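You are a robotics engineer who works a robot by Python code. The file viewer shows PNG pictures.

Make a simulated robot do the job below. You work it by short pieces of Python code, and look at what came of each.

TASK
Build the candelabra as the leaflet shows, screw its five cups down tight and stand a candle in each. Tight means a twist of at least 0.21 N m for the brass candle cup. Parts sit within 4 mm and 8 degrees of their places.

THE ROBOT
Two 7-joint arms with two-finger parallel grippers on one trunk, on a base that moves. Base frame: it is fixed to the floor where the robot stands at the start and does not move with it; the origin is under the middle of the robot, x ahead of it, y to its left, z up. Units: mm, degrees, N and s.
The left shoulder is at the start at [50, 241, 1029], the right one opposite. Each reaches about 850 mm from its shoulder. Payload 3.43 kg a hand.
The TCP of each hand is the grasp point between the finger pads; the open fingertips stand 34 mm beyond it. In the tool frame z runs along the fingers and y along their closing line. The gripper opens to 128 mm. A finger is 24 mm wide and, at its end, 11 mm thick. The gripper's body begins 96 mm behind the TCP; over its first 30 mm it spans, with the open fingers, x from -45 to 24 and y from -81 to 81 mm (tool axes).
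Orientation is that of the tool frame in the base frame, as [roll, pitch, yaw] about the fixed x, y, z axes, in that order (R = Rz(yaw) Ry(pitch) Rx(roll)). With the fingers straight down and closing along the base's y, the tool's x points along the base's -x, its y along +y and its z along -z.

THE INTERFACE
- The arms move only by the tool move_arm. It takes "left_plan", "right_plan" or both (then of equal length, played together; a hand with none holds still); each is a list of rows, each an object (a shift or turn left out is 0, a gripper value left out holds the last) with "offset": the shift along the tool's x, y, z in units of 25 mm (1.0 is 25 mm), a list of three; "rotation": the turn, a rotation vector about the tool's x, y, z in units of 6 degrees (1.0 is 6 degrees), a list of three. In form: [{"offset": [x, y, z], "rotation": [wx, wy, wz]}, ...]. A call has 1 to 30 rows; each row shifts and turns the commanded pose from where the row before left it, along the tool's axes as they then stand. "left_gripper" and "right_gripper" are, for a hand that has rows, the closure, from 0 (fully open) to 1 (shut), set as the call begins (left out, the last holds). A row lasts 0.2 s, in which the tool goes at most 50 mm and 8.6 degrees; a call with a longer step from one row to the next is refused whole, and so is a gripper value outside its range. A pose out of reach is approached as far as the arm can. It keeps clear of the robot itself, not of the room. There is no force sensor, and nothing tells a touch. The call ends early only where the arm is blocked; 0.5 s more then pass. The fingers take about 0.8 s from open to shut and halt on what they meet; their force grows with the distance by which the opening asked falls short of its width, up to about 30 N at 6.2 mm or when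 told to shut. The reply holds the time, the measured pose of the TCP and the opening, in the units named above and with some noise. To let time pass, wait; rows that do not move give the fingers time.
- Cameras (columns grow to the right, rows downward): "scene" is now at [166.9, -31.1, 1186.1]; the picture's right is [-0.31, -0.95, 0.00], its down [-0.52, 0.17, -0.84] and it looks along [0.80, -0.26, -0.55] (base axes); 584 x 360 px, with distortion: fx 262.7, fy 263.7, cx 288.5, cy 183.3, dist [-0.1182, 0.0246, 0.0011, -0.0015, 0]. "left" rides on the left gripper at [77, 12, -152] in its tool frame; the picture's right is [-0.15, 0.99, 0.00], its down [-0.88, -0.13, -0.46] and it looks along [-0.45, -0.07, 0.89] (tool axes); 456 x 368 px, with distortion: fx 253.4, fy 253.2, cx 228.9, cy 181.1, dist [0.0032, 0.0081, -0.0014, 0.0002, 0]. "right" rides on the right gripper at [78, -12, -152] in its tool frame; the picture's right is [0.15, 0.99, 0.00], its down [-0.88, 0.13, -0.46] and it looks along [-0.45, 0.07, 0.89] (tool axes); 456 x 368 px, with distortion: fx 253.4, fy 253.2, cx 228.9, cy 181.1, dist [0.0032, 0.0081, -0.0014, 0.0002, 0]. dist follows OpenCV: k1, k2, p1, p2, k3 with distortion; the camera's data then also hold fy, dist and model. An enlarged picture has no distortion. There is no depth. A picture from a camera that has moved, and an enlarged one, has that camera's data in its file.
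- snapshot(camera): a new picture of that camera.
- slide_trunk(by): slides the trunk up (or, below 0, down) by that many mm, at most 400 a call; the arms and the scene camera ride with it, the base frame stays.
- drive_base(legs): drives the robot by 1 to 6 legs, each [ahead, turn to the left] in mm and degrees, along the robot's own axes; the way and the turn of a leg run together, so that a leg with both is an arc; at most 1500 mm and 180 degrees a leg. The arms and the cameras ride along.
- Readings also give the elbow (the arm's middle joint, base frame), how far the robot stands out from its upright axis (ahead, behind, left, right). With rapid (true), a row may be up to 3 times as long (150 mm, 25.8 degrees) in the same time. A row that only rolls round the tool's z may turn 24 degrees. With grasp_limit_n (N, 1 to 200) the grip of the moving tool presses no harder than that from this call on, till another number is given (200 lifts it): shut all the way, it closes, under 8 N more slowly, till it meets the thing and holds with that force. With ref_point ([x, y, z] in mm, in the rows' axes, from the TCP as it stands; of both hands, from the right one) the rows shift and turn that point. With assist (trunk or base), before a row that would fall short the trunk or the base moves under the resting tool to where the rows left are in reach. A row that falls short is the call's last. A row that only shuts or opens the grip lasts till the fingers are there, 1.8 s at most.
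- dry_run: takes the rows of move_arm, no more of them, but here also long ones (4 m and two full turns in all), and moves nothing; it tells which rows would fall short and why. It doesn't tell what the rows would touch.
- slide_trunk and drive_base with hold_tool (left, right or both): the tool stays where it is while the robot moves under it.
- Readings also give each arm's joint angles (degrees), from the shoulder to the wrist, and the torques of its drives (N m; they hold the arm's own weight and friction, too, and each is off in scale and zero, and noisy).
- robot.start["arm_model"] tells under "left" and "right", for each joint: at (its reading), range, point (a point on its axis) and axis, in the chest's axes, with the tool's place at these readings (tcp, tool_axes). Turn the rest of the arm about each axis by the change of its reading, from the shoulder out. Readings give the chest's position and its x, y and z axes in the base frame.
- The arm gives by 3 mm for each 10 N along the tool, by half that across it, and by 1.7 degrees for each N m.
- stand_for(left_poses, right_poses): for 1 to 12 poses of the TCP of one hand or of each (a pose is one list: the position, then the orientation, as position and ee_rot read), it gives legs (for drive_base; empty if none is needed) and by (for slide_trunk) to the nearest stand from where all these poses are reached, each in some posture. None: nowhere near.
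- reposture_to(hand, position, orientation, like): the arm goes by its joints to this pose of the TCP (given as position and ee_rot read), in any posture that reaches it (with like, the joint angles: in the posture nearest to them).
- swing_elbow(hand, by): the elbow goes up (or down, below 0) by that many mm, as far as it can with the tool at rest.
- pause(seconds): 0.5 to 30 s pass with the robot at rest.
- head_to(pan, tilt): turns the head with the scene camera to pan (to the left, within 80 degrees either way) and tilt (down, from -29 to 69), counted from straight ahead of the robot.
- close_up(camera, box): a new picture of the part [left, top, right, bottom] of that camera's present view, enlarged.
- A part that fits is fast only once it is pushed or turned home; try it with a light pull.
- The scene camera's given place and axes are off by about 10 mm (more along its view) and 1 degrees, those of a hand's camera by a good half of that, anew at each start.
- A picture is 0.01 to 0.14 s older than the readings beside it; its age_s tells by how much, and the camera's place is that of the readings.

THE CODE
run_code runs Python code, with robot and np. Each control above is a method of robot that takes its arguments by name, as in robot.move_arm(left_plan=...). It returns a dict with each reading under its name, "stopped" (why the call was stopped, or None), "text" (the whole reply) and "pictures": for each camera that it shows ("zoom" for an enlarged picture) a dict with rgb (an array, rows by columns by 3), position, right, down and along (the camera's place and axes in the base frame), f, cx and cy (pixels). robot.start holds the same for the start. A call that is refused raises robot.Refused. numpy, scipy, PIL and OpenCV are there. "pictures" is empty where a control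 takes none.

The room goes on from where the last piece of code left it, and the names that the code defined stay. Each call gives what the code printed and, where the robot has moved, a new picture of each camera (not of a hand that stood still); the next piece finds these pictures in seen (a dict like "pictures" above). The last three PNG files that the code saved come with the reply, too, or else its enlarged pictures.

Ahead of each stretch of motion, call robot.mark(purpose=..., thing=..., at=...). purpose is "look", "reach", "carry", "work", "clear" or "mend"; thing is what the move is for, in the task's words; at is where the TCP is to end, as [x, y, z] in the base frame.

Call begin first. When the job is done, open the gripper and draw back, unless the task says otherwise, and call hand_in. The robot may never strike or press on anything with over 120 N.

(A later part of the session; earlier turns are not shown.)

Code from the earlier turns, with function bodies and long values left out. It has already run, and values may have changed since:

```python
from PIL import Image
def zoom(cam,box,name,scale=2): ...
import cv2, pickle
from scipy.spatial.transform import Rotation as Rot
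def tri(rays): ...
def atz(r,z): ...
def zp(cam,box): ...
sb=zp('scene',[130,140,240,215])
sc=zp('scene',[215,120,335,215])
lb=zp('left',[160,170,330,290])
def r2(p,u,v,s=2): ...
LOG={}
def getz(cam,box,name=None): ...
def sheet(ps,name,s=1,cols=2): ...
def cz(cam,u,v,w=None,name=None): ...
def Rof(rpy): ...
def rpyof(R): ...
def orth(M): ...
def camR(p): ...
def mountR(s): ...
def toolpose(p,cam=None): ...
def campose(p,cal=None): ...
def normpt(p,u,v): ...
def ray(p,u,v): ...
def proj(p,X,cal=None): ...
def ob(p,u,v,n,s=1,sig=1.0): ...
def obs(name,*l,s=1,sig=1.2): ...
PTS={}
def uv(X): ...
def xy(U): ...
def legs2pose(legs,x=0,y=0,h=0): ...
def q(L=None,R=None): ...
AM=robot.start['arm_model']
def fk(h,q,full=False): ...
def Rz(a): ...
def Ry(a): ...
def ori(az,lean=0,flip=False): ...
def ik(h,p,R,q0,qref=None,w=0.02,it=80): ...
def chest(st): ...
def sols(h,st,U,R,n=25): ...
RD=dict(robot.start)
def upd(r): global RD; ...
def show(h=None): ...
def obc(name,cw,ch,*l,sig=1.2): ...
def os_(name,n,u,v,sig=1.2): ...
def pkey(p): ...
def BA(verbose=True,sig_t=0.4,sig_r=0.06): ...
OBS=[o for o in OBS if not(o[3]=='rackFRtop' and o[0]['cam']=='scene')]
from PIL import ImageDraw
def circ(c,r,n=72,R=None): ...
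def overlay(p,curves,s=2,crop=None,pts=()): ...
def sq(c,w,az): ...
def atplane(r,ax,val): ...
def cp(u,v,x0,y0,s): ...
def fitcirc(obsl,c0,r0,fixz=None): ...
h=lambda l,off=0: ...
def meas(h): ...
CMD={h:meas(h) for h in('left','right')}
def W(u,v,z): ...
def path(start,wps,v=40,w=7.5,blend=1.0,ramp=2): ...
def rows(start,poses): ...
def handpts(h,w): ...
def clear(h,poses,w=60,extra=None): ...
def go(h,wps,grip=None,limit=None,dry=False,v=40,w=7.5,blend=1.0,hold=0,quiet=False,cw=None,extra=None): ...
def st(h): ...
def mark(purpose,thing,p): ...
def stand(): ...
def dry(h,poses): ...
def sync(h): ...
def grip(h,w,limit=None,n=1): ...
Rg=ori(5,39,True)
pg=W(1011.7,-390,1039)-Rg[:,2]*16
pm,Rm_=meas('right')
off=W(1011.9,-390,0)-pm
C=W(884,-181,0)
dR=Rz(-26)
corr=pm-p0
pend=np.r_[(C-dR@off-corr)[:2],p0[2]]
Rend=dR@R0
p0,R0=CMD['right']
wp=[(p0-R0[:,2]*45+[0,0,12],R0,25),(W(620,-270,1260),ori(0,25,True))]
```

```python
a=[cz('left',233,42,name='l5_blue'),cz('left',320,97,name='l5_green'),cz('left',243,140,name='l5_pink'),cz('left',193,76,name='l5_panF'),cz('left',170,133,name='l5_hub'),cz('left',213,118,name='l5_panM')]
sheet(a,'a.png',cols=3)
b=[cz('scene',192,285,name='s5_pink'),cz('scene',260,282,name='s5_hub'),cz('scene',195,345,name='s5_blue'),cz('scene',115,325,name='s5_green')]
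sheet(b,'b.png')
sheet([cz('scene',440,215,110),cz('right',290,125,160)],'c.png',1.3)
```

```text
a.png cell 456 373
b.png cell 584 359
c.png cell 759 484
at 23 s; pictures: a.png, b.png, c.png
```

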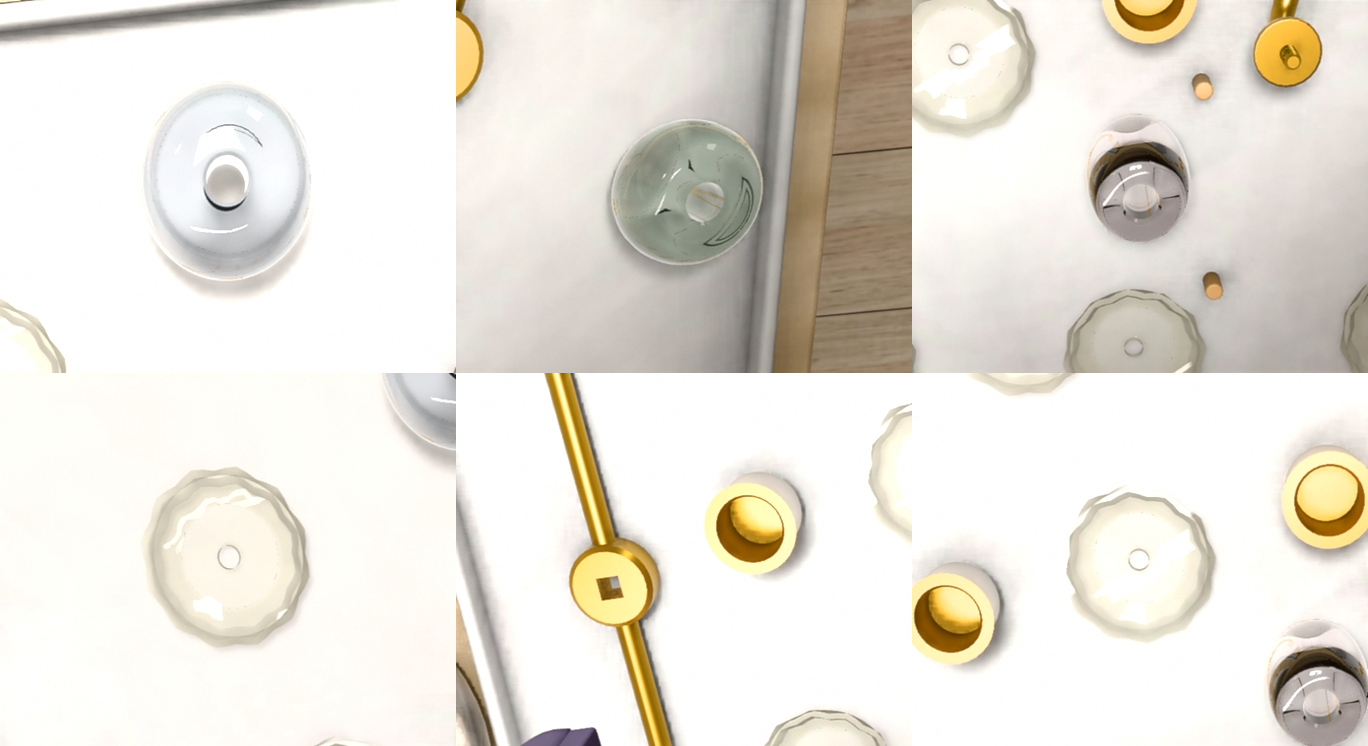

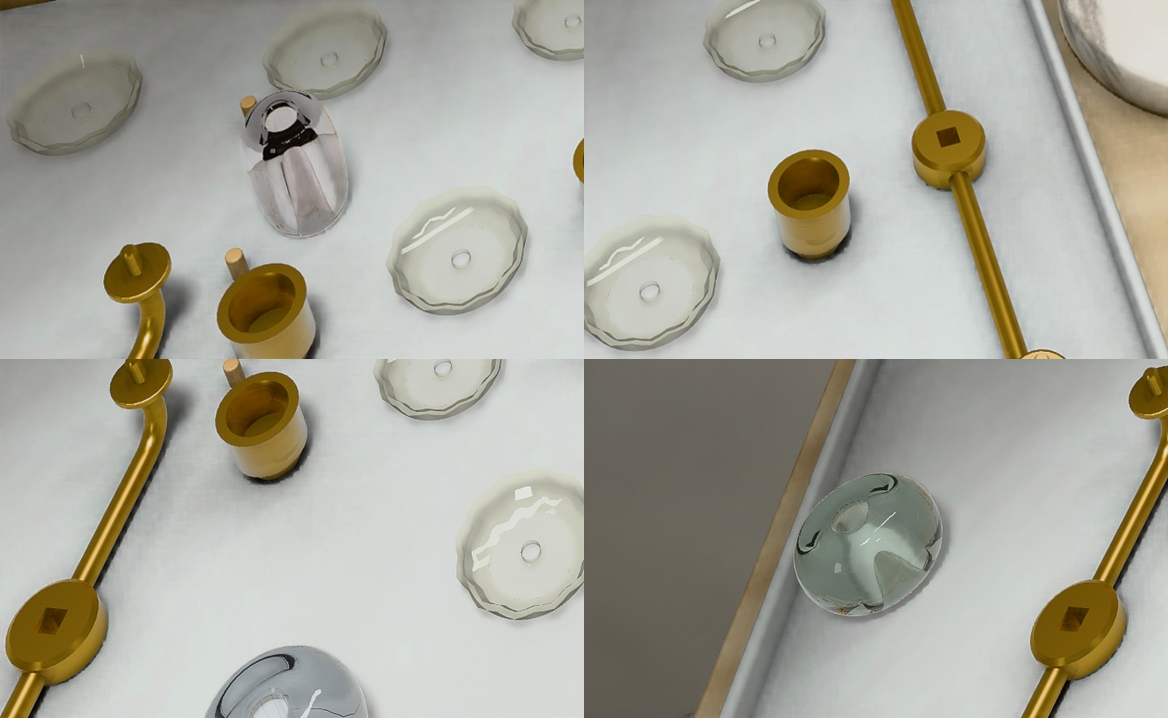

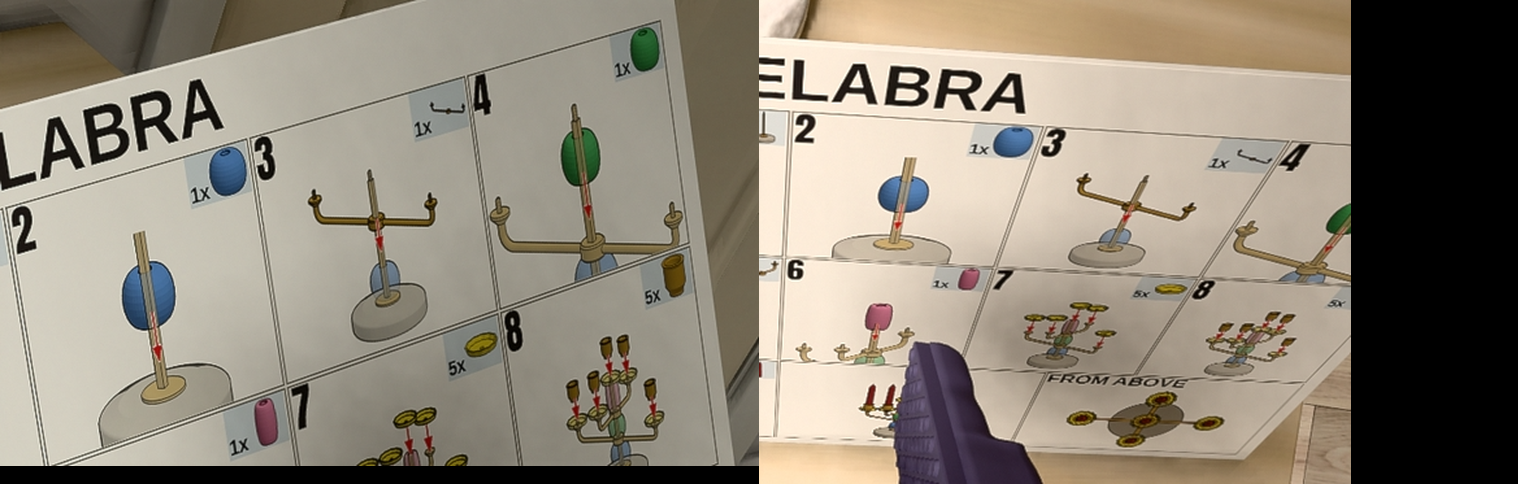

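```python
for n in LOG:
    if n[1] in '1245' and n[0] in 'slr': LOG[n]['stand']=1
for name,l in {'blueT':[('l5_blue',226,181)],'greenT':[('l5_green',706,202),('s5_green',851,515)],'pinkT':[('l5_pink',1141,201),('s5_pink',281,119)],
 'panF':[('l5_panF',229,557),('s5_blue',531,551),('r1_b',856,319),('s1_a',32,567)],'panM':[('l5_panM',1139,559),('s5_pink',461,259)],'panBM':[('l5_pink',1134,347),('s5_pink',331,58)],
 'Lhub':[('l5_hub',610,588),('s5_hub',947,137)],'cupR':[('l5_hub',750,528),('s5_hub',809,184)],'stemtip2':[('s5_top',315.5,207)]}.items():
    for n,u,v in l: os_(name,n,u,v,1.5)
for name,p,u,v in [('blueT',sb,950,438),('blueT',lb,140,362),('greenT',sb,401,237),('pinkT',sc,246,186),('Lhub',sc,764,299),('cupR',sc,603,280)]:
    p.setdefault('stand',0); ob(p,u,v,name,2,2)
BA(['blueT','greenT','pinkT','panF','panM','panBM','Lhub','cupR','cupFR','Lnear','Lfar'])
def mm(p,X): return np.dot(X-campose(p)[0],campose(p)[1][:,2])/p['f']
for n,X,px in [('l5_blue',PTS['blueT'],{'bore':44}),('l5_blue',PTS['blueT']-[0,0,27],{'dia':166}),('l5_green',PTS['greenT']-[0,0,22],{'dia':140}),('l5_pink',PTS['pinkT']-[0,0,30],{'dia':100}),('l5_pink',PTS['pinkT'],{'bore':37}),('l5_panF',PTS['panF'],{'hole':22,'dia':165}),('l5_hub',PTS['Lhub'],{'hole':23,'dia':88}),('l5_hub',PTS['cupR'],{'rim':90,'bore':68}),('l1_b',PTS['Snear'],{'stud':19,'seat':78})]:
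    print(n,{k:round(v*mm(LOG[n],X),1) for k,v in px.items()})
print('panBR',uv(atz(ray(LOG['s5_hub'],767-584,42),PTS['panF'][2])),'panBL',uv(atz(ray(LOG['s5_pink'],81,110),PTS['panF'][2])))
print('stem',uv(atz(ray(LOG['s5_top'],315.5,207),1059.3)),uv(atz(ray(LOG['s5_foot'],870-584,199),855)))
print('long',np.linalg.norm(PTS['Lfar']-PTS['Lnear']),'short',np.linalg.norm(PTS['Sfar']-PTS['Snear']))
```

```text
scene [-8.03, 3.56, -9.88, 0.37, 0.29, 0.64] sd [0.86, 1.14, 0.6, 0.15, 0.09, 0.06]
left [-3.82, 0.81, -9.3, 0.29, -0.31, 0.04] sd [0.56, 0.65, 0.91, 0.14, 0.13, 0.08]
right [2.66, 0.96, -2.28, 0.1, -0.06, -0.28] sd [0.43, 0.62, 0.92, 0.12, 0.1, 0.09]
finger [-0.7  0.8  0.2] cost 35.5 297 stands [0.59, -0.78, -0.02, -0.0, 0.0, 0.0]
  res stembase left [-0.9 -0.8]
  res stembase scene [-0.5  0.8]
  res cupM scene [0.5 0.9]
  res stembase right [ 0.4 -1.2]
  res pinkT scene [0.6 0.6]
  res finger scene [ 1.1 -0.2]
  res finger right [-0.   1.4]
Lfar [955.5 -34.  879.2] [1.1 0.8 1.8]
Lhub [826.6 -40.1 840.2] [1.2 1.  2.3]
Lnear [696.5 -46.7 879.4] [0.7 0.6 1.3]
blueT [652.6 147.6 870.8] [1.  0.8 1.6]
cupFR [633.7 -54.1 859.9] [0.8 0.7 1.3]
cupR [803.9  21.5 860.9] [1.1 0.8 2.1]
greenT [773.9 321.2 866.8] [1.3 1.2 2. ]
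panBM [923.7 145.8 825.6] [2.1 1.  3.3]
panF [705.8  59.7 826.1] [0.9 0.8 1.8]
panM [797.2  89.6 826.6] [1.3 0.9 2.7]
pinkT [841.6 152.3 885.5] [1.3 0.8 2.1]
l5_blue {'bore': np.float64(13.4)}
l5_blue {'dia': np.float64(53.3)}
l5_green {'dia': np.float64(49.0)}
l5_pink {'dia': np.float64(37.0)}
l5_pink {'bore': np.float64(13.0)}
l5_panF {'hole': np.float64(7.7), 'dia': np.float64(57.8)}
l5_hub {'hole': np.float64(8.8), 'dia': np.float64(33.5)}
l5_hub {'rim': np.float64(32.4), 'bore': np.float64(24.5)}
l1_b {'stud': np.float64(5.6), 'seat': np.float64(23.0)}
panBR [913.2  28.9 826.1] panBL [923.9 258.  826.1]
stem [ 885.4 -181.8 1059.3] [ 883.1 -181.1  855. ]
long 259.37008626157433 short 164.47517768294165
at 23 s; pictures: none, as the robot has not moved
```

```python
CU=np.array([884,-181.]); AZ=-21
def dirv(a): return np.array([np.cos(np.radians(a)),np.sin(np.radians(a))])
ENDS={'Sfar':CU+82.3*dirv(AZ),'Snear':CU-82.3*dirv(AZ),'Lleft':CU+129.7*dirv(AZ+90),'Lright':CU-129.7*dirv(AZ+90)}
print(ENDS)
keys={'blue place':((*CU,895),ori(-70,30)),'blue top':((*CU,1105),ori(-70,30)),'Lpick':((815,-40,850),ori(3,30)),'Lplace':((*CU,930),ori(-111,30)),'Ltop':((*CU,1095),ori(-111,30)),
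 'green':((774,321,860),ori(0,30)),'green2':((774,321,860),ori(-40,30)),'Spick':((722,237,860),ori(-20)),'Stop':((*CU,1100),ori(-21)),'panF':((706,60,858),ori(-30)),'cupFR':((634,-54,870),ori(-60)),'cupFL':((669,327,870),ori(0)),'cupBL':((976,333,870),ori(0)),
 'Sfar':((*ENDS['Sfar'],1080),ori(-30)),'Lright':((*ENDS['Lright'],1000),ori(-40)),'Lleft':((*ENDS['Lleft'],1000),ori(-30)),'Snear':((*ENDS['Snear'],1060),ori(-30)),'cand1':((1026,293,930),ori(10,50))}
rg=np.array(AM['left']['range'])
for hd in (-58,-64):
    print('heading',hd)
    for k,(U,R) in keys.items():
        s=sols('left',(254.5,42.5,hd,189),U,R,14)
        s=[x for x in s if x[0][5]<0 and x[0][1]<90]
        if not s: print('  ',k,'none'); continue
        m=[np.minimum(x[0]-rg[:,0],rg[:,1]-x[0])[[0,1,2,4,5]].min() for x in s]; b=s[int(np.argmax(m))]
        print('  ',k,len(s),b[0].round(),'elb',b[1].round(),'margin',round(max(m)))
```

```text
{'Sfar': array([ 960.8, -210.5]), 'Snear': array([ 807.2, -151.5]), 'Lleft': array([930.5, -59.9]), 'Lright': array([ 837.5, -302.1])}
heading -58
   blue place 6 [ 72.  76. -91.  99.  74. -44.  17.] elb [ 784.  210. 1189.] margin 56
   blue top 3 [ 93.  77. -77. 101.  88. -76.  12.] elb [ 784.  213. 1227.] margin 39
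   Lpick 4 [  75.   76. -109.  125.   39.  -80.  124.] elb [ 784.  209. 1187.] margin 35
   Lplace 4 [ 70.  73. -79.  81. 109. -61. -53.] elb [ 788.  191. 1183.] margin 54
   Ltop 3 [ 86.  72. -70.  81. 107. -84. -43.] elb [ 791.  185. 1218.] margin 31
   green 5 [ 136.   61.  102.  129.  -48.  -62. -154.] elb [ 774.  196. 1311.] margin 34
   green2 4 [-48.   3.  84. 114.  72. -82. -47.] elb [ 393.  340. 1011.] margin 18
   Spick 1 [-63.  24.  61. 131.  61. -94.  18.] elb [ 475.  408. 1085.] margin 3
   Stop 3 [ 100.   55.  -84.   72.   91. -106.   54.] elb [ 792.   94. 1255.] margin 9
   panF 3 [-40.  50.  27. 137.  56. -99.  49.] elb [ 634.  350. 1060.] margin 16
   cupFR 2 [ 70.  73. -96. 137.  67. -78.  65.] elb [ 786.  195. 1178.] margin 37
   cupFL 4 [  77.   40.  119.  130.  -69.  -81. -116.] elb [ 781.   53. 1159.] margin 28
   cupBL 3 [ 66.  47. 104.  62. -74. -86. -54.] elb [ 783.  104. 1133.] margin 29
   Sfar 8 [ 109.   39. -117.   37.  111.  -93.   23.] elb [ 766.   18. 1292.] margin 22
   Lright 7 [ 90.  35. -87.  57.  88. -93.  40.] elb [ 763.  -11. 1220.] margin 22
   Lleft 4 [ 113.   75. -116.   83.   96.  -87.   35.] elb [ 785.  203. 1249.] margin 28
   Snear 4 [  95.   64.  -83.   97.   94. -102.   62.] elb [ 795.  143. 1234.] margin 13
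   cand1 5 [-19.  26.  68. 103.  18. -69.  15.] elb [573. 277. 960.] margin 46
heading -64
   blue place 4 [ 50.  86. -70. 104.  74. -42.  17.] elb [ 785.  208. 1198.] margin 61
   blue top 4 [ 94.  88. -78. 105.  89. -77.  12.] elb [ 784.  212. 1225.] margin 38
   Lpick 7 [  69.   85. -106.  129.   37.  -79.  126.] elb [ 787.  203. 1197.] margin 36
   Lplace 5 [ 71.  83. -84.  86. 113. -57. -54.] elb [ 791.  189. 1202.] margin 51
   Ltop 7 [ 87.  83. -72.  86. 109. -83. -43.] elb [ 792.  187. 1221.] margin 32
   green 4 [ 128.   67.   99.  126.  -51.  -70. -148.] elb [ 793.  160. 1278.] margin 42
   green2 3 [-39.  -1.  98. 110.  67. -93. -55.] elb [418. 285. 978.] margin 22
   Spick 3 [  99.   37.  117.  131.  -73.  -61. -127.] elb [ 778.  -18. 1245.] margin 30
   Stop 5 [ 100.   66.  -83.   79.   91. -107.   56.] elb [ 802.   94. 1247.] margin 8
   panF 5 [-50.  40.  39. 139.  55. -99.  45.] elb [ 611.  343. 1059.] margin 16
   cupFR 3 [ 68.  82. -97. 142.  65. -75.  67.] elb [ 791.  187. 1193.] margin 40
   cupFL 6 [  52.   40.  128.  128.  -61.  -99. -111.] elb [ 759.   43. 1069.] margin 16
   cupBL 3 [ 47.  53. 107.  61. -59. -94. -52.] elb [ 778.  106. 1095.] margin 21
   Sfar 6 [ 106.    6.  101.   49. -110.  -92.  -20.] elb [ 669. -139. 1301.] margin 23
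   Lright 6 [ 90.  47. -86.  67.  88. -93.  43.] elb [ 784.   -7. 1219.] margin 22
   Lleft 5 [ 89.  87. -86.  88.  90. -93.  35.] elb [ 787.  204. 1219.] margin 22
   Snear 3 [ 116.   74. -107.  103.   99.  -97.   62.] elb [ 798.  147. 1258.] margin 18
   cand1 4 [-13.  21.  82. 103.  17. -71.   1.] elb [585. 216. 943.] margin 44
at 23 s; pictures: none, as the robot has not moved
```

```python
CMD['left']=sync('left')
B=np.r_[PTS['blueT'][:2],847]; Rg=ori(-30,30); pg=B-Rg[:,2]*22; ppre=pg-Rg[:,2]*55
wp=[(W(660,160,1060),ori(-15,18)),(ppre,Rg)]
go('left',wp+[(pg,Rg)],dry=True,cw=80)
mark('reach','blue bead',pg)
go('left',wp,grip=82)
p=cz('left',228,150,130,name='l6_blue'); sheet([p,cz('left',120,130,130,name='l6_a'),cz('left',330,130,130,name='l6_b')],'a.png',1,3)
```

```text
13 rows {'leaflet': (241, 3), 'shelf': (100, 0), 'floor': (8, 12), 'wall': (344, 0)}
every row is in reach
left t 25.6 uv [615.1 168.4 914.3] err [-4.1  1.5  0.6] [-0.03, -0.4, -0.04] w 81.9 elb [ 487.2  521.3 1178.8] chest z 1211.5 
   q [82.0, 50.7, -106.0, 140.0, 41.3, -66.0, 67.3] tau [13.41, 0.26, 4.79, 2.45, -0.6, 0.43, -0.01]
a.png cell 456 373
at 26 s; pictures: scene, left, a.png
```

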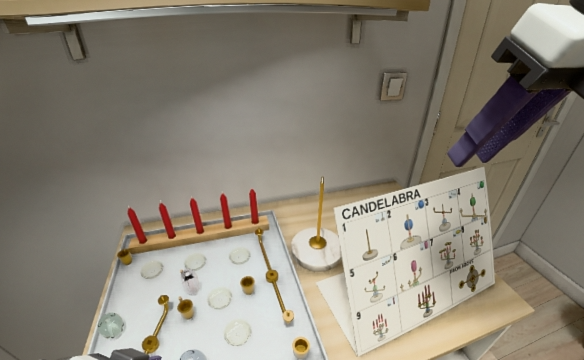

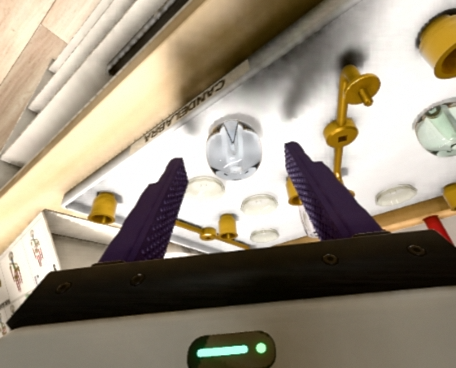

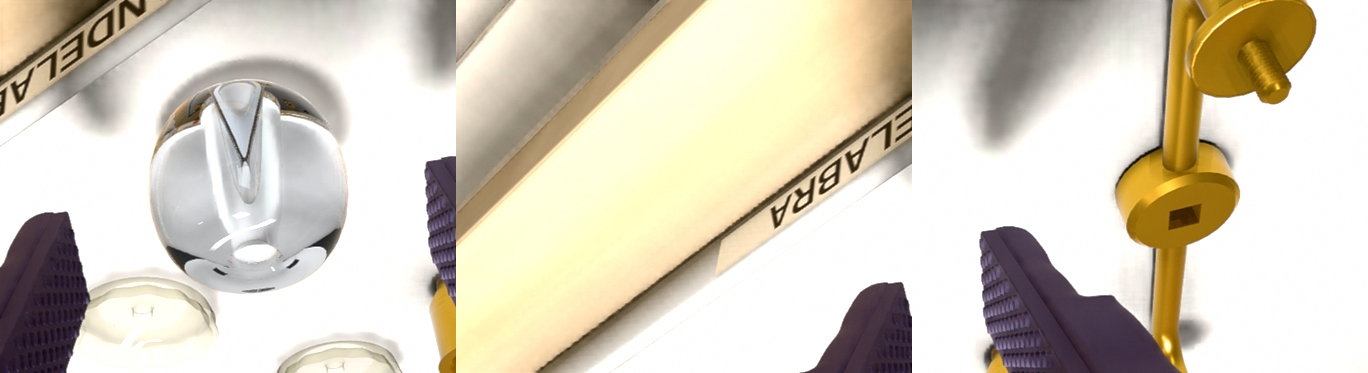

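```python
t,R=toolpose(LOG['l6_blue']); print('cam tool',uv(t),'reading',uv(meas('left')[0]),'cmd',uv(CMD['left'][0]))
def look(cam,X,w=None,name=None,full=None):
    p=full or robot.snapshot(camera=cam)['pictures'][cam]; p['cam']=cam; u,v=proj(p,np.array(X,float)); q=cz(cam,float(u),float(v),w,name); q['stand']=STAND; return q
STAND=1
f=robot.snapshot(camera='left')['pictures']['left']
names=['Snear','Shub','blueT','Lhub','cupFR','cupFL']
ps=[look('left',PTS[n],None,'l6_'+n,f) for n in names]
sheet([overlay(p,[],1,pts=[PTS[n]]) for p,n in zip(ps,names)],'a.png',1,3)
print([proj(p,PTS[n]) for p,n in zip(ps,names)])
```

```text
cam tool [615.1 168.2 913.7] reading [615.1 168.4 914.3] cmd [619.2 166.8 913.7]
a.png cell 456 373
[array([228.6, 185.9]), array([227.9, 185.8]), array([228.3, 185.9]), array([227.7, 186. ]), array([227.6, 186.4]), array([517.7, 190.5])]
at 26 s; pictures: a.png
```

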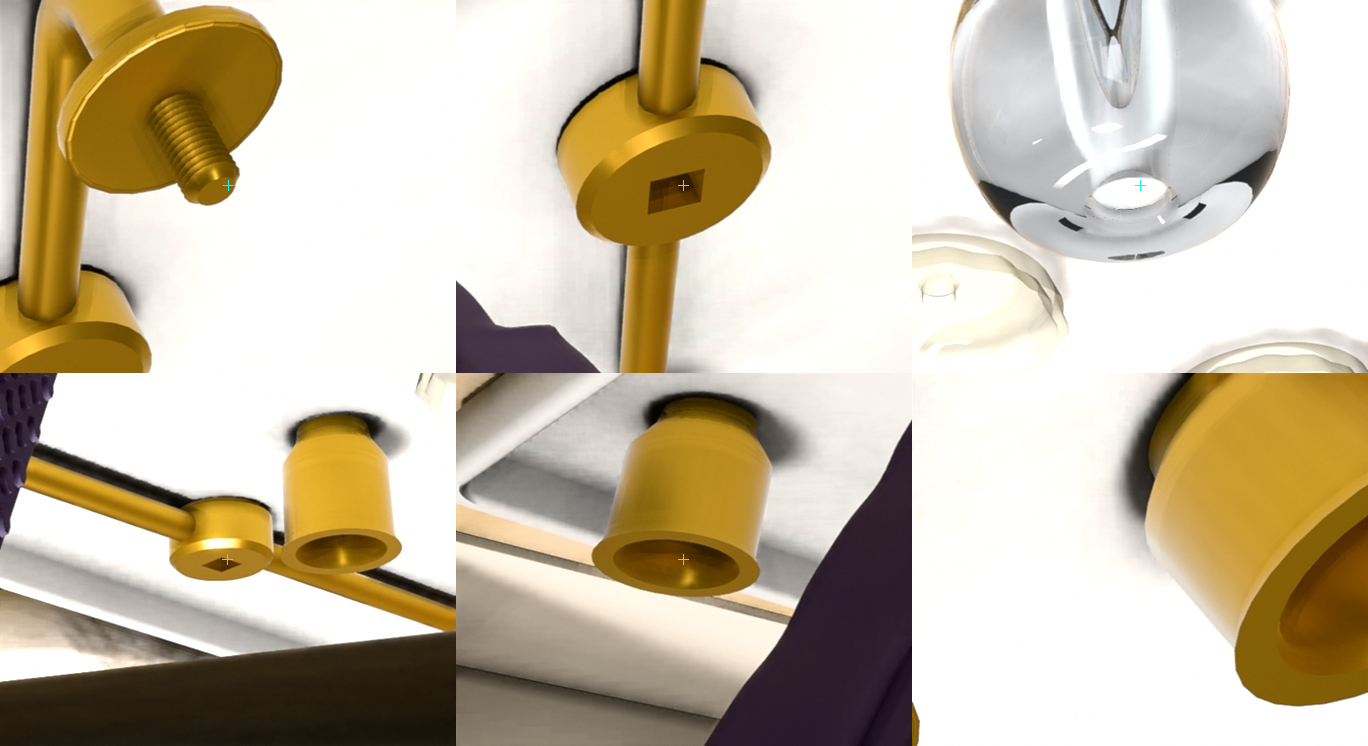

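```python
for n,pn,u,v in [('Snear','l6_Snear',214,191),('Shub','l6_Shub',675,191),('blueT','l6_blueT',1131,193),('Lhub','l6_Lhub',220,565),('cupR','l6_Lhub',341,551),('cupFR','l6_cupFR',675,563),('panF','l6_blueT',939,286)]:
    os_(n,pn,u,v,2 if n!='panF' else 12)
T6=toolpose(LOG['l6_blue'])
BA(['blueT','Snear','Shub','Lhub','cupFR','cupR','panF'])
def err(h):
    t,R=sync(h); return t-CMD[h][0],R@CMD[h][1].T
def aim(h,p,R,e=None):
    "command that brings the measured pose to (p,R), given the present offset"
    e=e or err(h); return (np.array(p)-e[0],e[1].T@R)
B=np.r_[PTS['blueT'][:2],847]; pg=B-Rg[:,2]*22
go('left',[aim('left',pg,Rg)],v=20)
t,R=sync('left'); print('bead in tool',R.T@(B-t))
```

```text
scene [-7.61, 3.48, -9.97, 0.36, 0.25, 0.6] sd [0.83, 1.03, 0.6, 0.11, 0.09, 0.05]
left [-3.57, 1.17, -9.43, 0.39, -0.36, -0.02] sd [0.45, 0.58, 0.87, 0.1, 0.1, 0.07]
right [2.62, 1.04, -2.46, 0.12, -0.04, -0.33] sd [0.41, 0.59, 0.88, 0.11, 0.09, 0.08]
finger [-0.7  0.9  0.1] cost 38.4 317 stands [0.69, -0.41, -0.01, -0.0, 0.0, 0.0]
  res stembase left [-0.7 -0.8]
  res stembase scene [-0.5  0.7]
  res cupM scene [0.4 0.9]
  res stembase right [ 0.2 -1. ]
  res pinkT scene [0.6 0.6]
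  res cupR scene [-0.  1.]
  res panF left [0.1 1.2]
  res finger scene [1.1 0. ]
  res finger right [-0.   1.3]
Lhub [825.3 -40.4 841.7] [0.8 0.8 1.1]
Shub [721.3 235.6 840.7] [0.8 0.6 0.9]
Snear [644.7 264.  880.2] [0.8 0.6 0.9]
blueT [651.8 146.9 872. ] [0.7 0.6 0.9]
cupFR [633.1 -54.6 860.6] [0.6 0.5 0.8]
cupR [803.2  21.1 861.3] [0.8 0.7 1. ]
panF [705.   59.2 826.8] [0.7 0.6 1.2]
left t 26.9 uv [646.4 150.9 865.9] err [-0.  -0.1  0.2] [0.27, 0.04, -0.07] w 81.9 elb [ 511.1  498.4 1149.7] chest z 1211.5 
   q [76.4, 44.0, -106.8, 128.7, 37.6, -61.9, 66.4] tau [15.03, 0.32, 5.64, 2.84, -0.62, 0.44, -0.01]
bead in tool [ 3.6 -0.9 19.7]
at 27 s; pictures: scene, left
```

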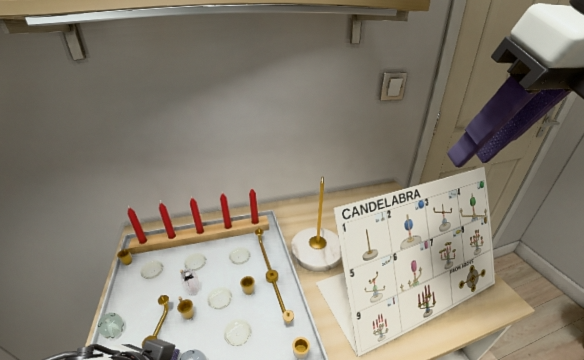

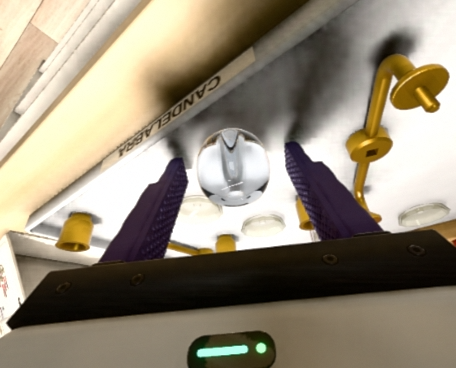

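```python
pa=cz('left',233,168,100,name='l7_before')
grip('left',0,limit=10)
pb=cz('left',233,168,100,name='l7_after')
t,R=sync('left'); HELD=(R.T@(B-t),R.T); print(HELD[0])
sheet([pa,pb],'a.png',1.5)
```

```text
left t 29.5 uv [646.1 150.7 866.1] err [-0.3 -0.3  0.4] [0.27, 0.04, -0.17] w 53.0 elb [ 507.4  498.4 1152.5] chest z 1211.5 
   q [76.4, 44.1, -106.8, 128.7, 37.6, -61.9, 66.4] tau [15.33, -0.26, 5.59, 2.38, -0.56, 0.31, -0.03]
[ 3.6 -0.6 19.9]
a.png cell 684 559
at 30 s; pictures: scene, left, a.png
```

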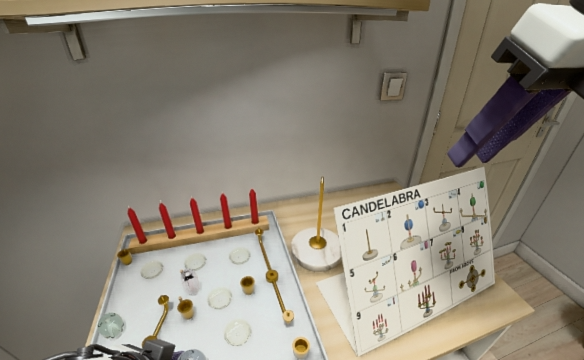

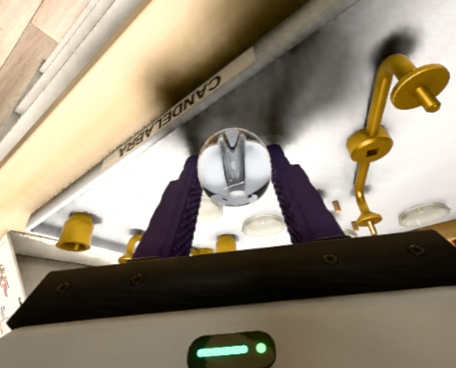

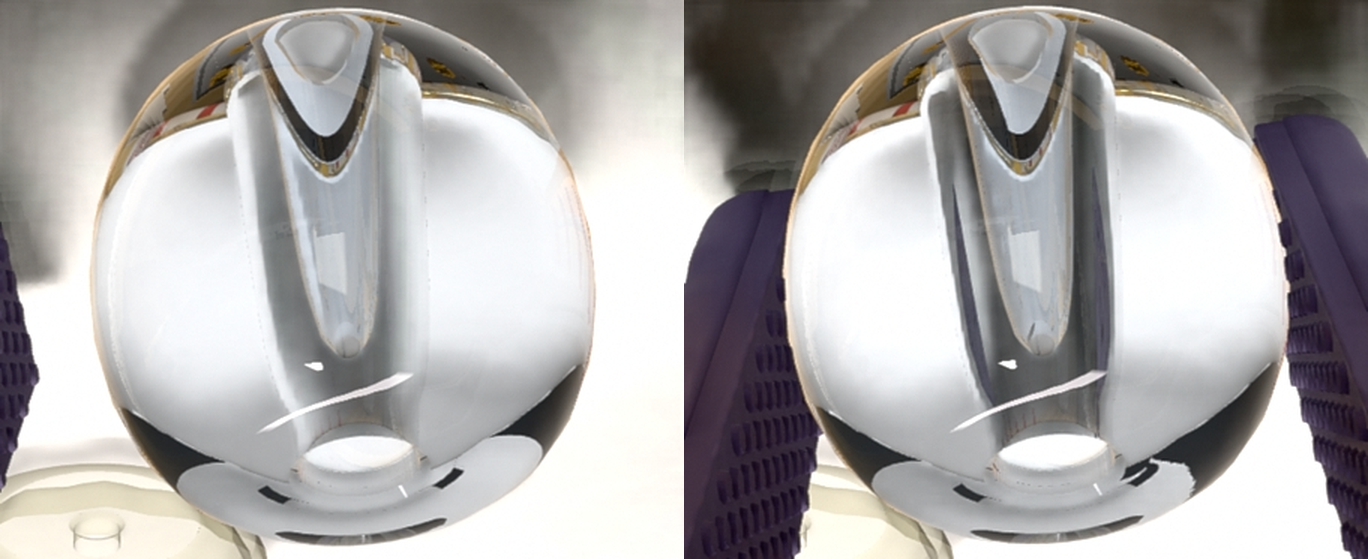

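```python
HELD=(np.array([3.6,0,19.9]),HELD[1])
def tcp_for(X,R): return np.array(X)-R@HELD[0]
p0,R0=CMD['left']
R1=ori(-65,30)
wp=[(p0+[0,0,70],R0,30),(tcp_for(W(770,20,1095),R1),R1)]
go('left',wp,dry=True)
Rpl=ori(-111,30)
mark('carry','blue bead',tcp_for(W(884,-181,881),Rpl))
go('left',wp)
r=upd(robot.drive_base(legs=[[0,-64.5]],hold_tool='left')); STAND=2
r=upd(robot.head_to(pan=52,tilt=38)); show(); print(RD['stands out'])
```

```text
11 rows {'leaflet': (127, 10), 'shelf': (144, 10), 'floor': (14, 0), 'wall': (303, 10)}
every row is in reach
left t 32.3 uv [ 769.6   23.5 1115.6] err [ 2.5 -2.7  1.6] [0.1, 0.02, 0.11] w 53.0 elb [ 576.4  393.2 1268.8] chest z 1218.5 
   q [99.4, 21.4, -84.6, 88.8, 98.2, -68.9, 0.9] tau [22.54, -0.42, 8.89, -0.63, 0.13, 0.98, -0.03]
t 44.0 stand [252.7  39.4] -62.3 chest [255.4, -28.0, 1224.1] head [52.0, 38.1]
left uv [ 768.7   21.9 1113.8] rot [-180.0, 29.9, 99.1] w 53.0 elbow [ 642.7  375.6 1162.4] 
   q [113.1, 127.4, -77.1, 139.3, 100.2, -91.4, 9.5] tau [0.29, -3.67, 5.22, -0.95, -0.11, 1.01, -0.04]
right uv [ 123.6 -420.7 1256.6] rot [-179.9, -25.3, -80.1] w 35.9 elbow [-179.2 -286.4 1321.7] 
   q [-14.5, 106.0, 63.1, 123.5, -68.0, 101.8, 50.9] tau [5.45, 7.77, 4.38, -3.67, -0.43, -0.24, 0.12]
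[372.0, 280.0, 561.0, 601.0]
at 44 s; pictures: scene, right, left
```

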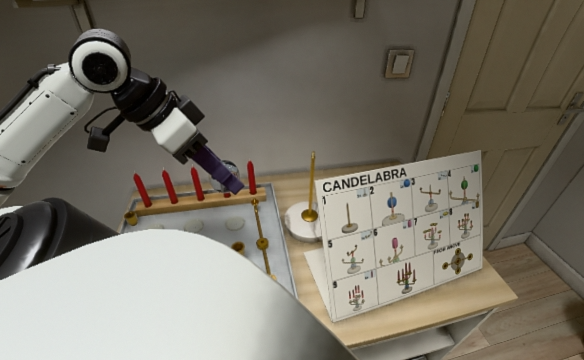

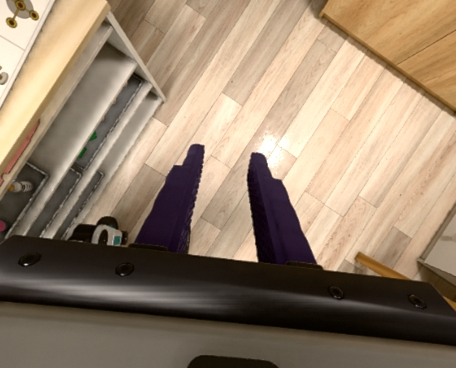

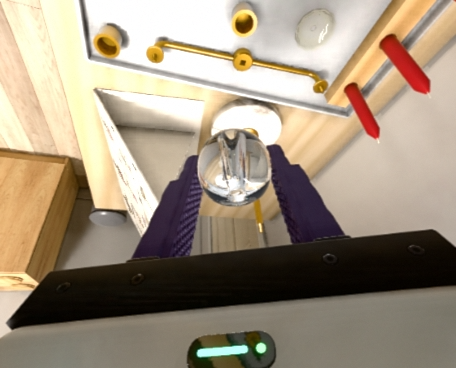

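```python
PTS['stemtip2']=W(885,-181.5,1059.3)
def survey(cam,names,tag,fn='a.png',size=200,cols=6):
    f=robot.snapshot(camera=cam)['pictures'][cam]; f['cam']=cam; cells=[]; global SUR
    for n in names:
        p=look(cam,PTS[n],None,tag+'_'+n,f); u,v=proj(p,PTS[n]); x0,y0=int(round(u))-50,int(round(v))-50
        im=Image.fromarray(p['rgb']).crop((x0,y0,x0+100,y0+100)).resize((size,size),Image.BICUBIC); d=ImageDraw.Draw(im); s=size/100
        cu,cv=(u-x0+.5)*s-.5,(v-y0+.5)*s-.5; d.point([(cu,cv)],fill='#00ffff'); d.line([(cu-9,cv),(cu-4,cv)],fill='#00ffff'); d.line([(cu,cv-9),(cu,cv-4)],fill='#00ffff'); d.text((2,2),n,fill='#ff00ff')
        SUR[n]=(p,x0,y0,s,size); cells.append(np.array(im))
    sheet(cells,fn,1,min(cols,len(cells))); return dict(SUR)
SUR={}
def osur(S,sig=1.5,**kw):
    for n,(u,v) in kw.items():
        p,x0,y0,s,size=S[n]; OBS.append((p,*cp(u%size,v%size,x0,y0,s),n,sig))
S1=survey('left',['Lnear','Lfar','Lhub','cupFR','cupR','stemtip2'],'l8','a.png')
S2=survey('scene',['stemtip2','Lfar','Lhub','cand1','cand2','leafTL','leafc','leaf9','top_c','leafc2'],'s8','b.png',cols=5)
```

```text
a.png cell 200 200
b.png cell 200 200
at 44 s; pictures: a.png, b.png
```

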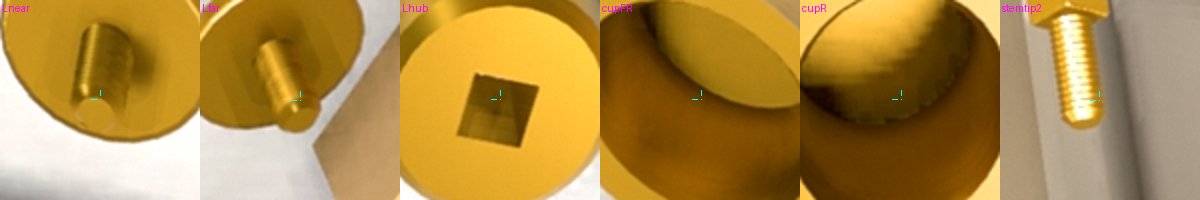

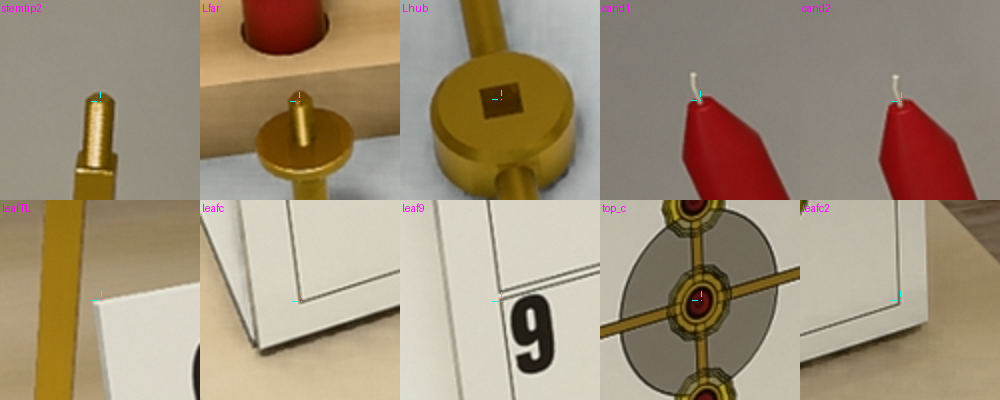

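```python
osur(S1,Lnear=(94,115),Lfar=(298,118),Lhub=(498,111),stemtip2=(1084,123))
osur(S2,stemtip2=(99,97),Lfar=(299,95),Lhub=(501,101),cand1=(701,101),cand2=(900,102),leafTL=(97,302),leafc=(302,302),leaf9=(500,300),top_c=(700,301),leafc2=(899,302))
BA(['stemtip2','Lhub','Lnear','Lfar'])
STEM=PTS['stemtip2'].copy()
Xh=np.r_[STEM[:2],STEM[2]+24+8]
wp=[(tcp_for(Xh+W(-12,22,12),Rpl),ori(-105,30)),(tcp_for(Xh,Rpl),Rpl,12)]
go('left',wp+[(tcp_for(np.r_[STEM[:2],881],Rpl),Rpl)],dry=True)
go('left',wp,v=35)
def both(X,tag,wl=110,s=1.3):
    a=look('left',X,wl,tag+'_l'); b=look('scene',X,None,tag+'_s'); return a,b
a,b=both(STEM+[0,0,15],'h1'); sheet([a,b],'a.png',1.5)
```

```text
scene [-7.59, 3.5, -10.15, 0.38, 0.26, 0.59] sd [0.82, 0.96, 0.57, 0.1, 0.09, 0.05]
left [-3.44, 1.3, -9.71, 0.42, -0.39, -0.03] sd [0.43, 0.54, 0.78, 0.1, 0.1, 0.07]
right [2.63, 1.08, -2.8, 0.11, -0.04, -0.34] sd [0.4, 0.56, 0.8, 0.1, 0.09, 0.08]
finger [-0.7  0.9  0. ] cost 43.3 362 stands [0.76, -0.26, 0.02, 0.06, 0.17, 0.03, -0.0, 0.0, -0.0]
  res Lfar left [-0.1  1.1]
  res cupM scene [-0.2 -0.8]
  res stembase left [-0.6 -0.7]
  res Lfar scene [ 0.2 -0.8]
  res cupM scene [0.5 0.9]
  res stembase right [ 0.2 -0.9]
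  res pinkT scene [0.6 0.7]
  res cupR scene [0.  1.1]
  res panF left [0.1 1.3]
  res Lfar scene [0.  0.9]
  res finger scene [0.9 0.1]
  res finger scene [-0.6  0.7]
  res finger right [-0.   1.4]
Lfar [954.3 -34.8 880.9] [0.9 0.9 1. ]
Lhub [825.1 -41.  841.9] [0.7 0.8 1. ]
Lnear [695.4 -47.6 880.7] [0.6 0.7 0.7]
stemtip2 [ 882.1 -181.  1062. ] [0.8 1.1 0.9]
15 rows {'leaflet': (58, 3), 'shelf': (5, 6), 'floor': (42, 14), 'wall': (145, 9)}
every row is in reach
left t 46.7 uv [ 883.3 -177.9 1111.9] err [-1.3 -3.3 -1.1] [0.24, 0.15, -0.64] w 53.0 elb [ 791.4  186.3 1243. ] chest z 1224.1 
   q [102.6, 79.6, -88.1, 83.5, 111.8, -83.2, -44.1] tau [15.08, -3.11, 8.33, 0.21, 0.78, 0.7, -0.06]
a.png cell 876 559
at 47 s; pictures: scene, left, a.png
```

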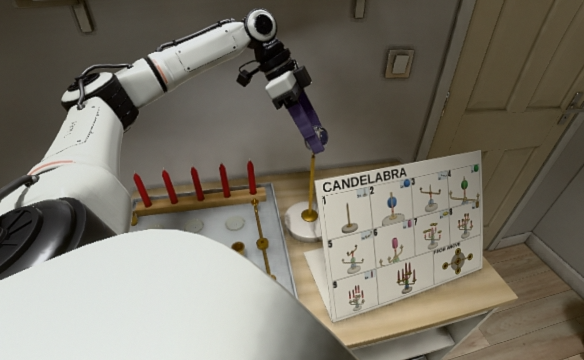

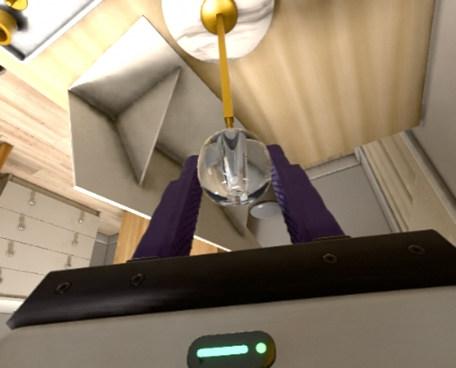

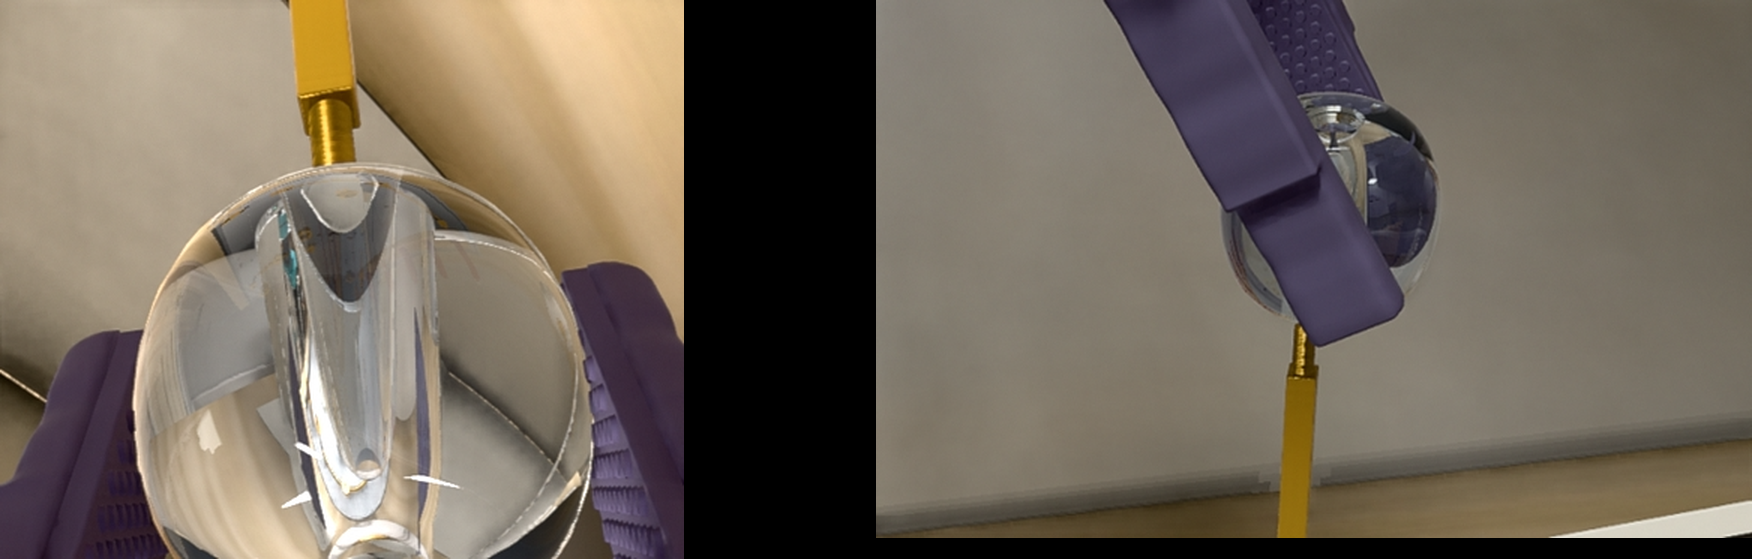

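```python
def rect(p,X0,hw=32,lo=-25,hi=65,s=9,grid=True,gain=1.0):
    o,_=campose(p); d=np.array(X0)-o; d[2]=0; d/=np.linalg.norm(d); e=np.array([d[1],-d[0],0])
    xs=(np.arange(int(2*hw*s))+.5)/s-hw; zs=hi-(np.arange(int((hi-lo)*s))+.5)/s
    G=np.array(X0)+xs[None,:,None]*e+zs[:,None,None]*np.array([0,0,1.])
    m=proj(p,G.reshape(-1,3)).reshape(len(zs),len(xs),2).astype(np.float32)
    im=cv2.remap(p['rgb'],m[...,0],m[...,1],cv2.INTER_CUBIC)
    if gain!=1: im=np.clip(255*(im/255.)**(1/gain),0,255).astype(np.uint8)
    I=Image.fromarray(im); D=ImageDraw.Draw(I)
    if grid:
        for z in np.arange(np.ceil(lo/5)*5,hi+1,5):
            y=(hi-z)*s-.5; D.point([(hw*s-.5+k,y) for k in(-1,0,1)],fill='#00ffff'); D.line([(0,y),(6,y)],fill='#00ffff')
            if z%10==0: D.text((8,y-5),'%d'%z,fill='#00ffff')
    return np.array(I),dict(X0=np.array(X0,float),e=e,d=d,o=o,hw=hw,hi=hi,s=s,w=len(xs))
def plane(g,*us):
    "upright plane through the camera and the mean of these columns (sheet pixels)"
    x=np.mean([((u%g['w'])+.5)/g['s']-g['hw'] for u in us]); P_=g['X0']+x*g['e']; d=(P_-g['o'])[:2]; n=np.array([d[1],-d[0]]); n/=np.linalg.norm(n); return n,n@P_[:2],x
def cross(*pl):
    A=np.array([p[0] for p in pl]); b=np.array([p[1] for p in pl]); return np.linalg.lstsq(A,b,rcond=None)[0]
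a,b=both(STEM+[0,0,25],'h1',125)
ia,ga=rect(a,STEM); ib,gb=rect(b,STEM,gain=1.3); sheet([ia,ib],'a.png')
```

```text
a.png cell 576 810
at 47 s; pictures: a.png
```

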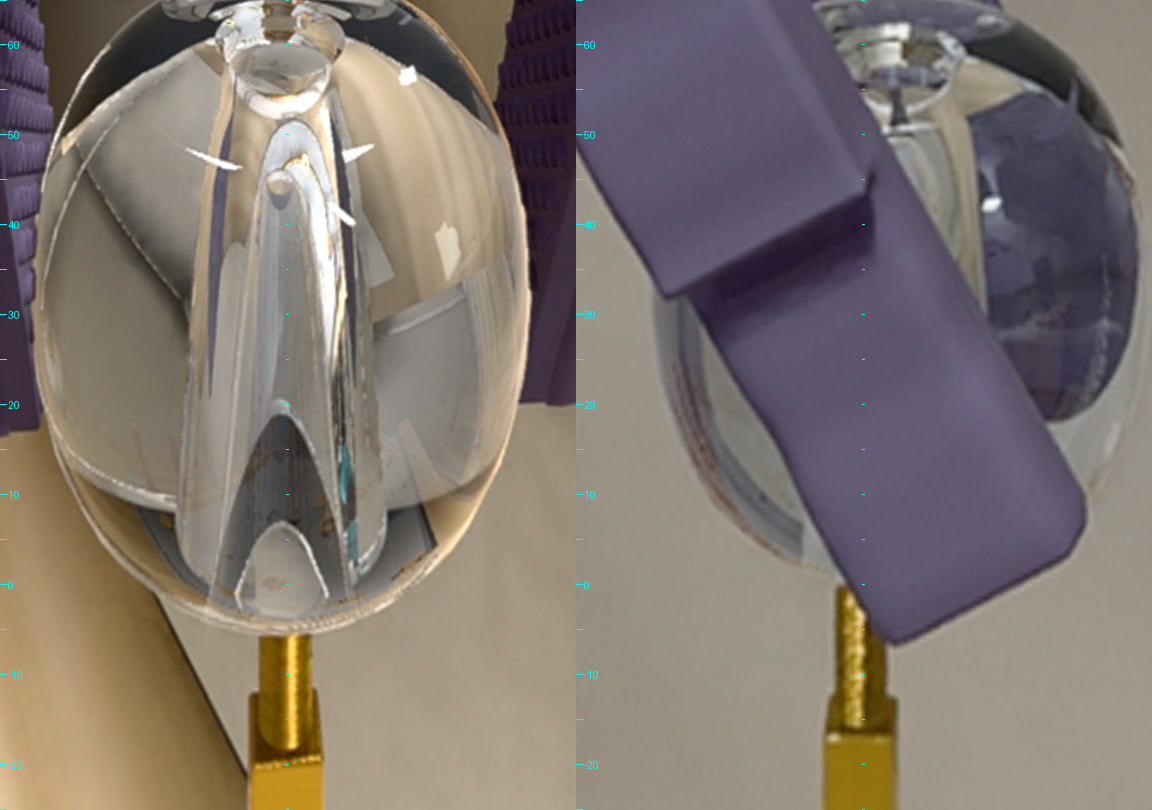

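```python
stem=cross(plane(ga,260,312),plane(gb,836,887)); bead=cross(plane(ga,35,528),plane(gb,652,1143)); d=stem-bead; print(uv(np.r_[stem,0]),uv(np.r_[d,0]))
STEM[:2]=stem
p0,R0=CMD['left']; e0=err('left'); m0=sync('left')[0]
go('left',[(p0+np.r_[d,-4],R0),(p0+np.r_[d,-16],R0)],v=6)
print('moved',uv(sync('left')[0]-m0))
a,b=both(STEM+[0,0,12],'h2',125)
ia,ga=rect(a,STEM,lo=-35,hi=45); ib,gb=rect(b,STEM,lo=-35,hi=45,gain=1.3); sheet([ia,ib],'a.png')
```

```text
[ 882.4 -180.8    0. ] [1.2 3.8 0. ]
left t 47.9 uv [ 884.5 -175.4 1095.7] err [-1.3 -4.6 -1.3] [0.1, 0.14, -0.59] w 53.0 elb [ 789.8  194.6 1238.2] chest z 1224.1 
   q [100.9, 80.9, -88.6, 84.4, 111.9, -81.3, -45.3] tau [14.22, -2.23, 8.09, 0.25, 0.86, 0.81, -0.04]
moved [  1.6   3.9 -15. ]
a.png cell 576 720
at 48 s; pictures: scene, left, a.png
```

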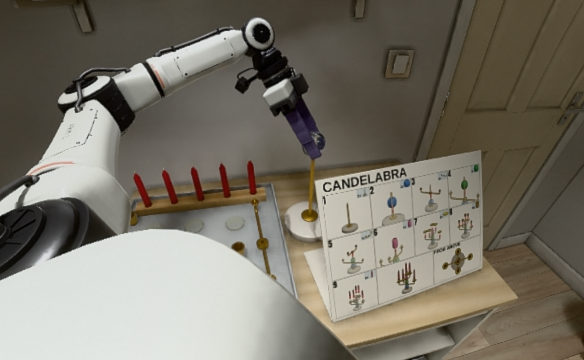

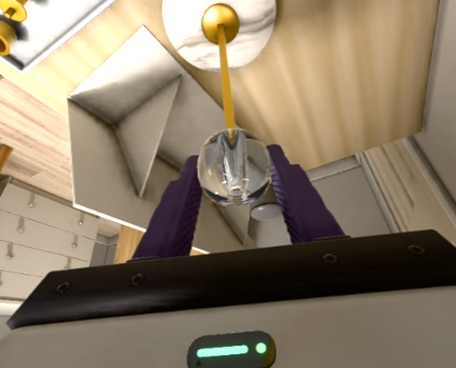

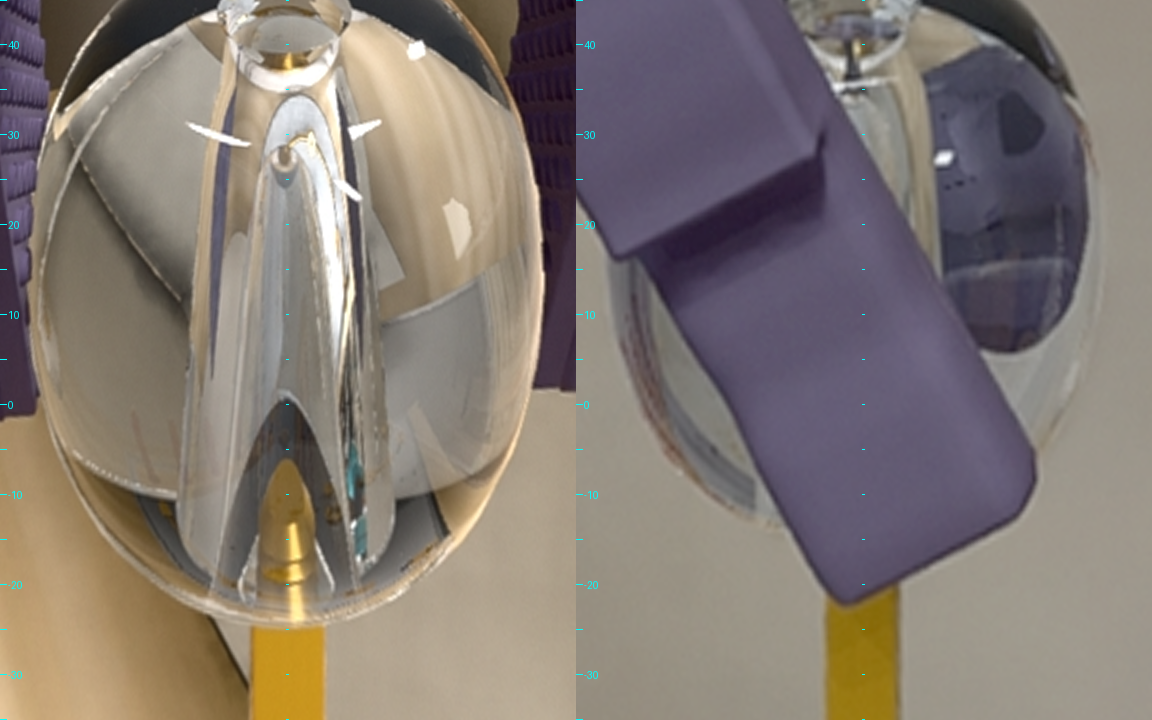

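```python
stem=cross(plane(ga,252,325),plane(gb,826,900)); bead=cross(plane(ga,31,544),plane(gb,606,1103)); d=stem-bead; print(uv(np.r_[d,0]))
ref=cz('left',233,168,100)
p0,R0=CMD['left']
go('left',[(p0+np.r_[d*.8,-2],R0),(p0+np.r_[d*.8,-16],R0)],v=5)
a,b=both(STEM+[0,0,-4],'h3',125)
ia,ga=rect(a,STEM,lo=-50,hi=30); ib,gb=rect(b,STEM,lo=-50,hi=30,gain=1.3); sheet([ia,ib],'a.png')
now=cz('left',233,168,100); sheet([ref,now],'b.png')
```

```text
[-0.5 -0.8  0. ]
left t 49.3 uv [ 885.6 -176.5 1080.7] err [ 0.2 -5.  -0.3] [0.18, 0.08, -0.59] w 53.0 elb [ 787.6  194.2 1232.2] chest z 1224.1 
   q [98.9, 81.3, -89.2, 84.9, 112.0, -78.8, -46.2] tau [13.91, -1.51, 8.61, 0.08, 0.92, 0.79, -0.07]
a.png cell 576 720
b.png cell 456 373
at 49 s; pictures: scene, left, a.png, b.png
```

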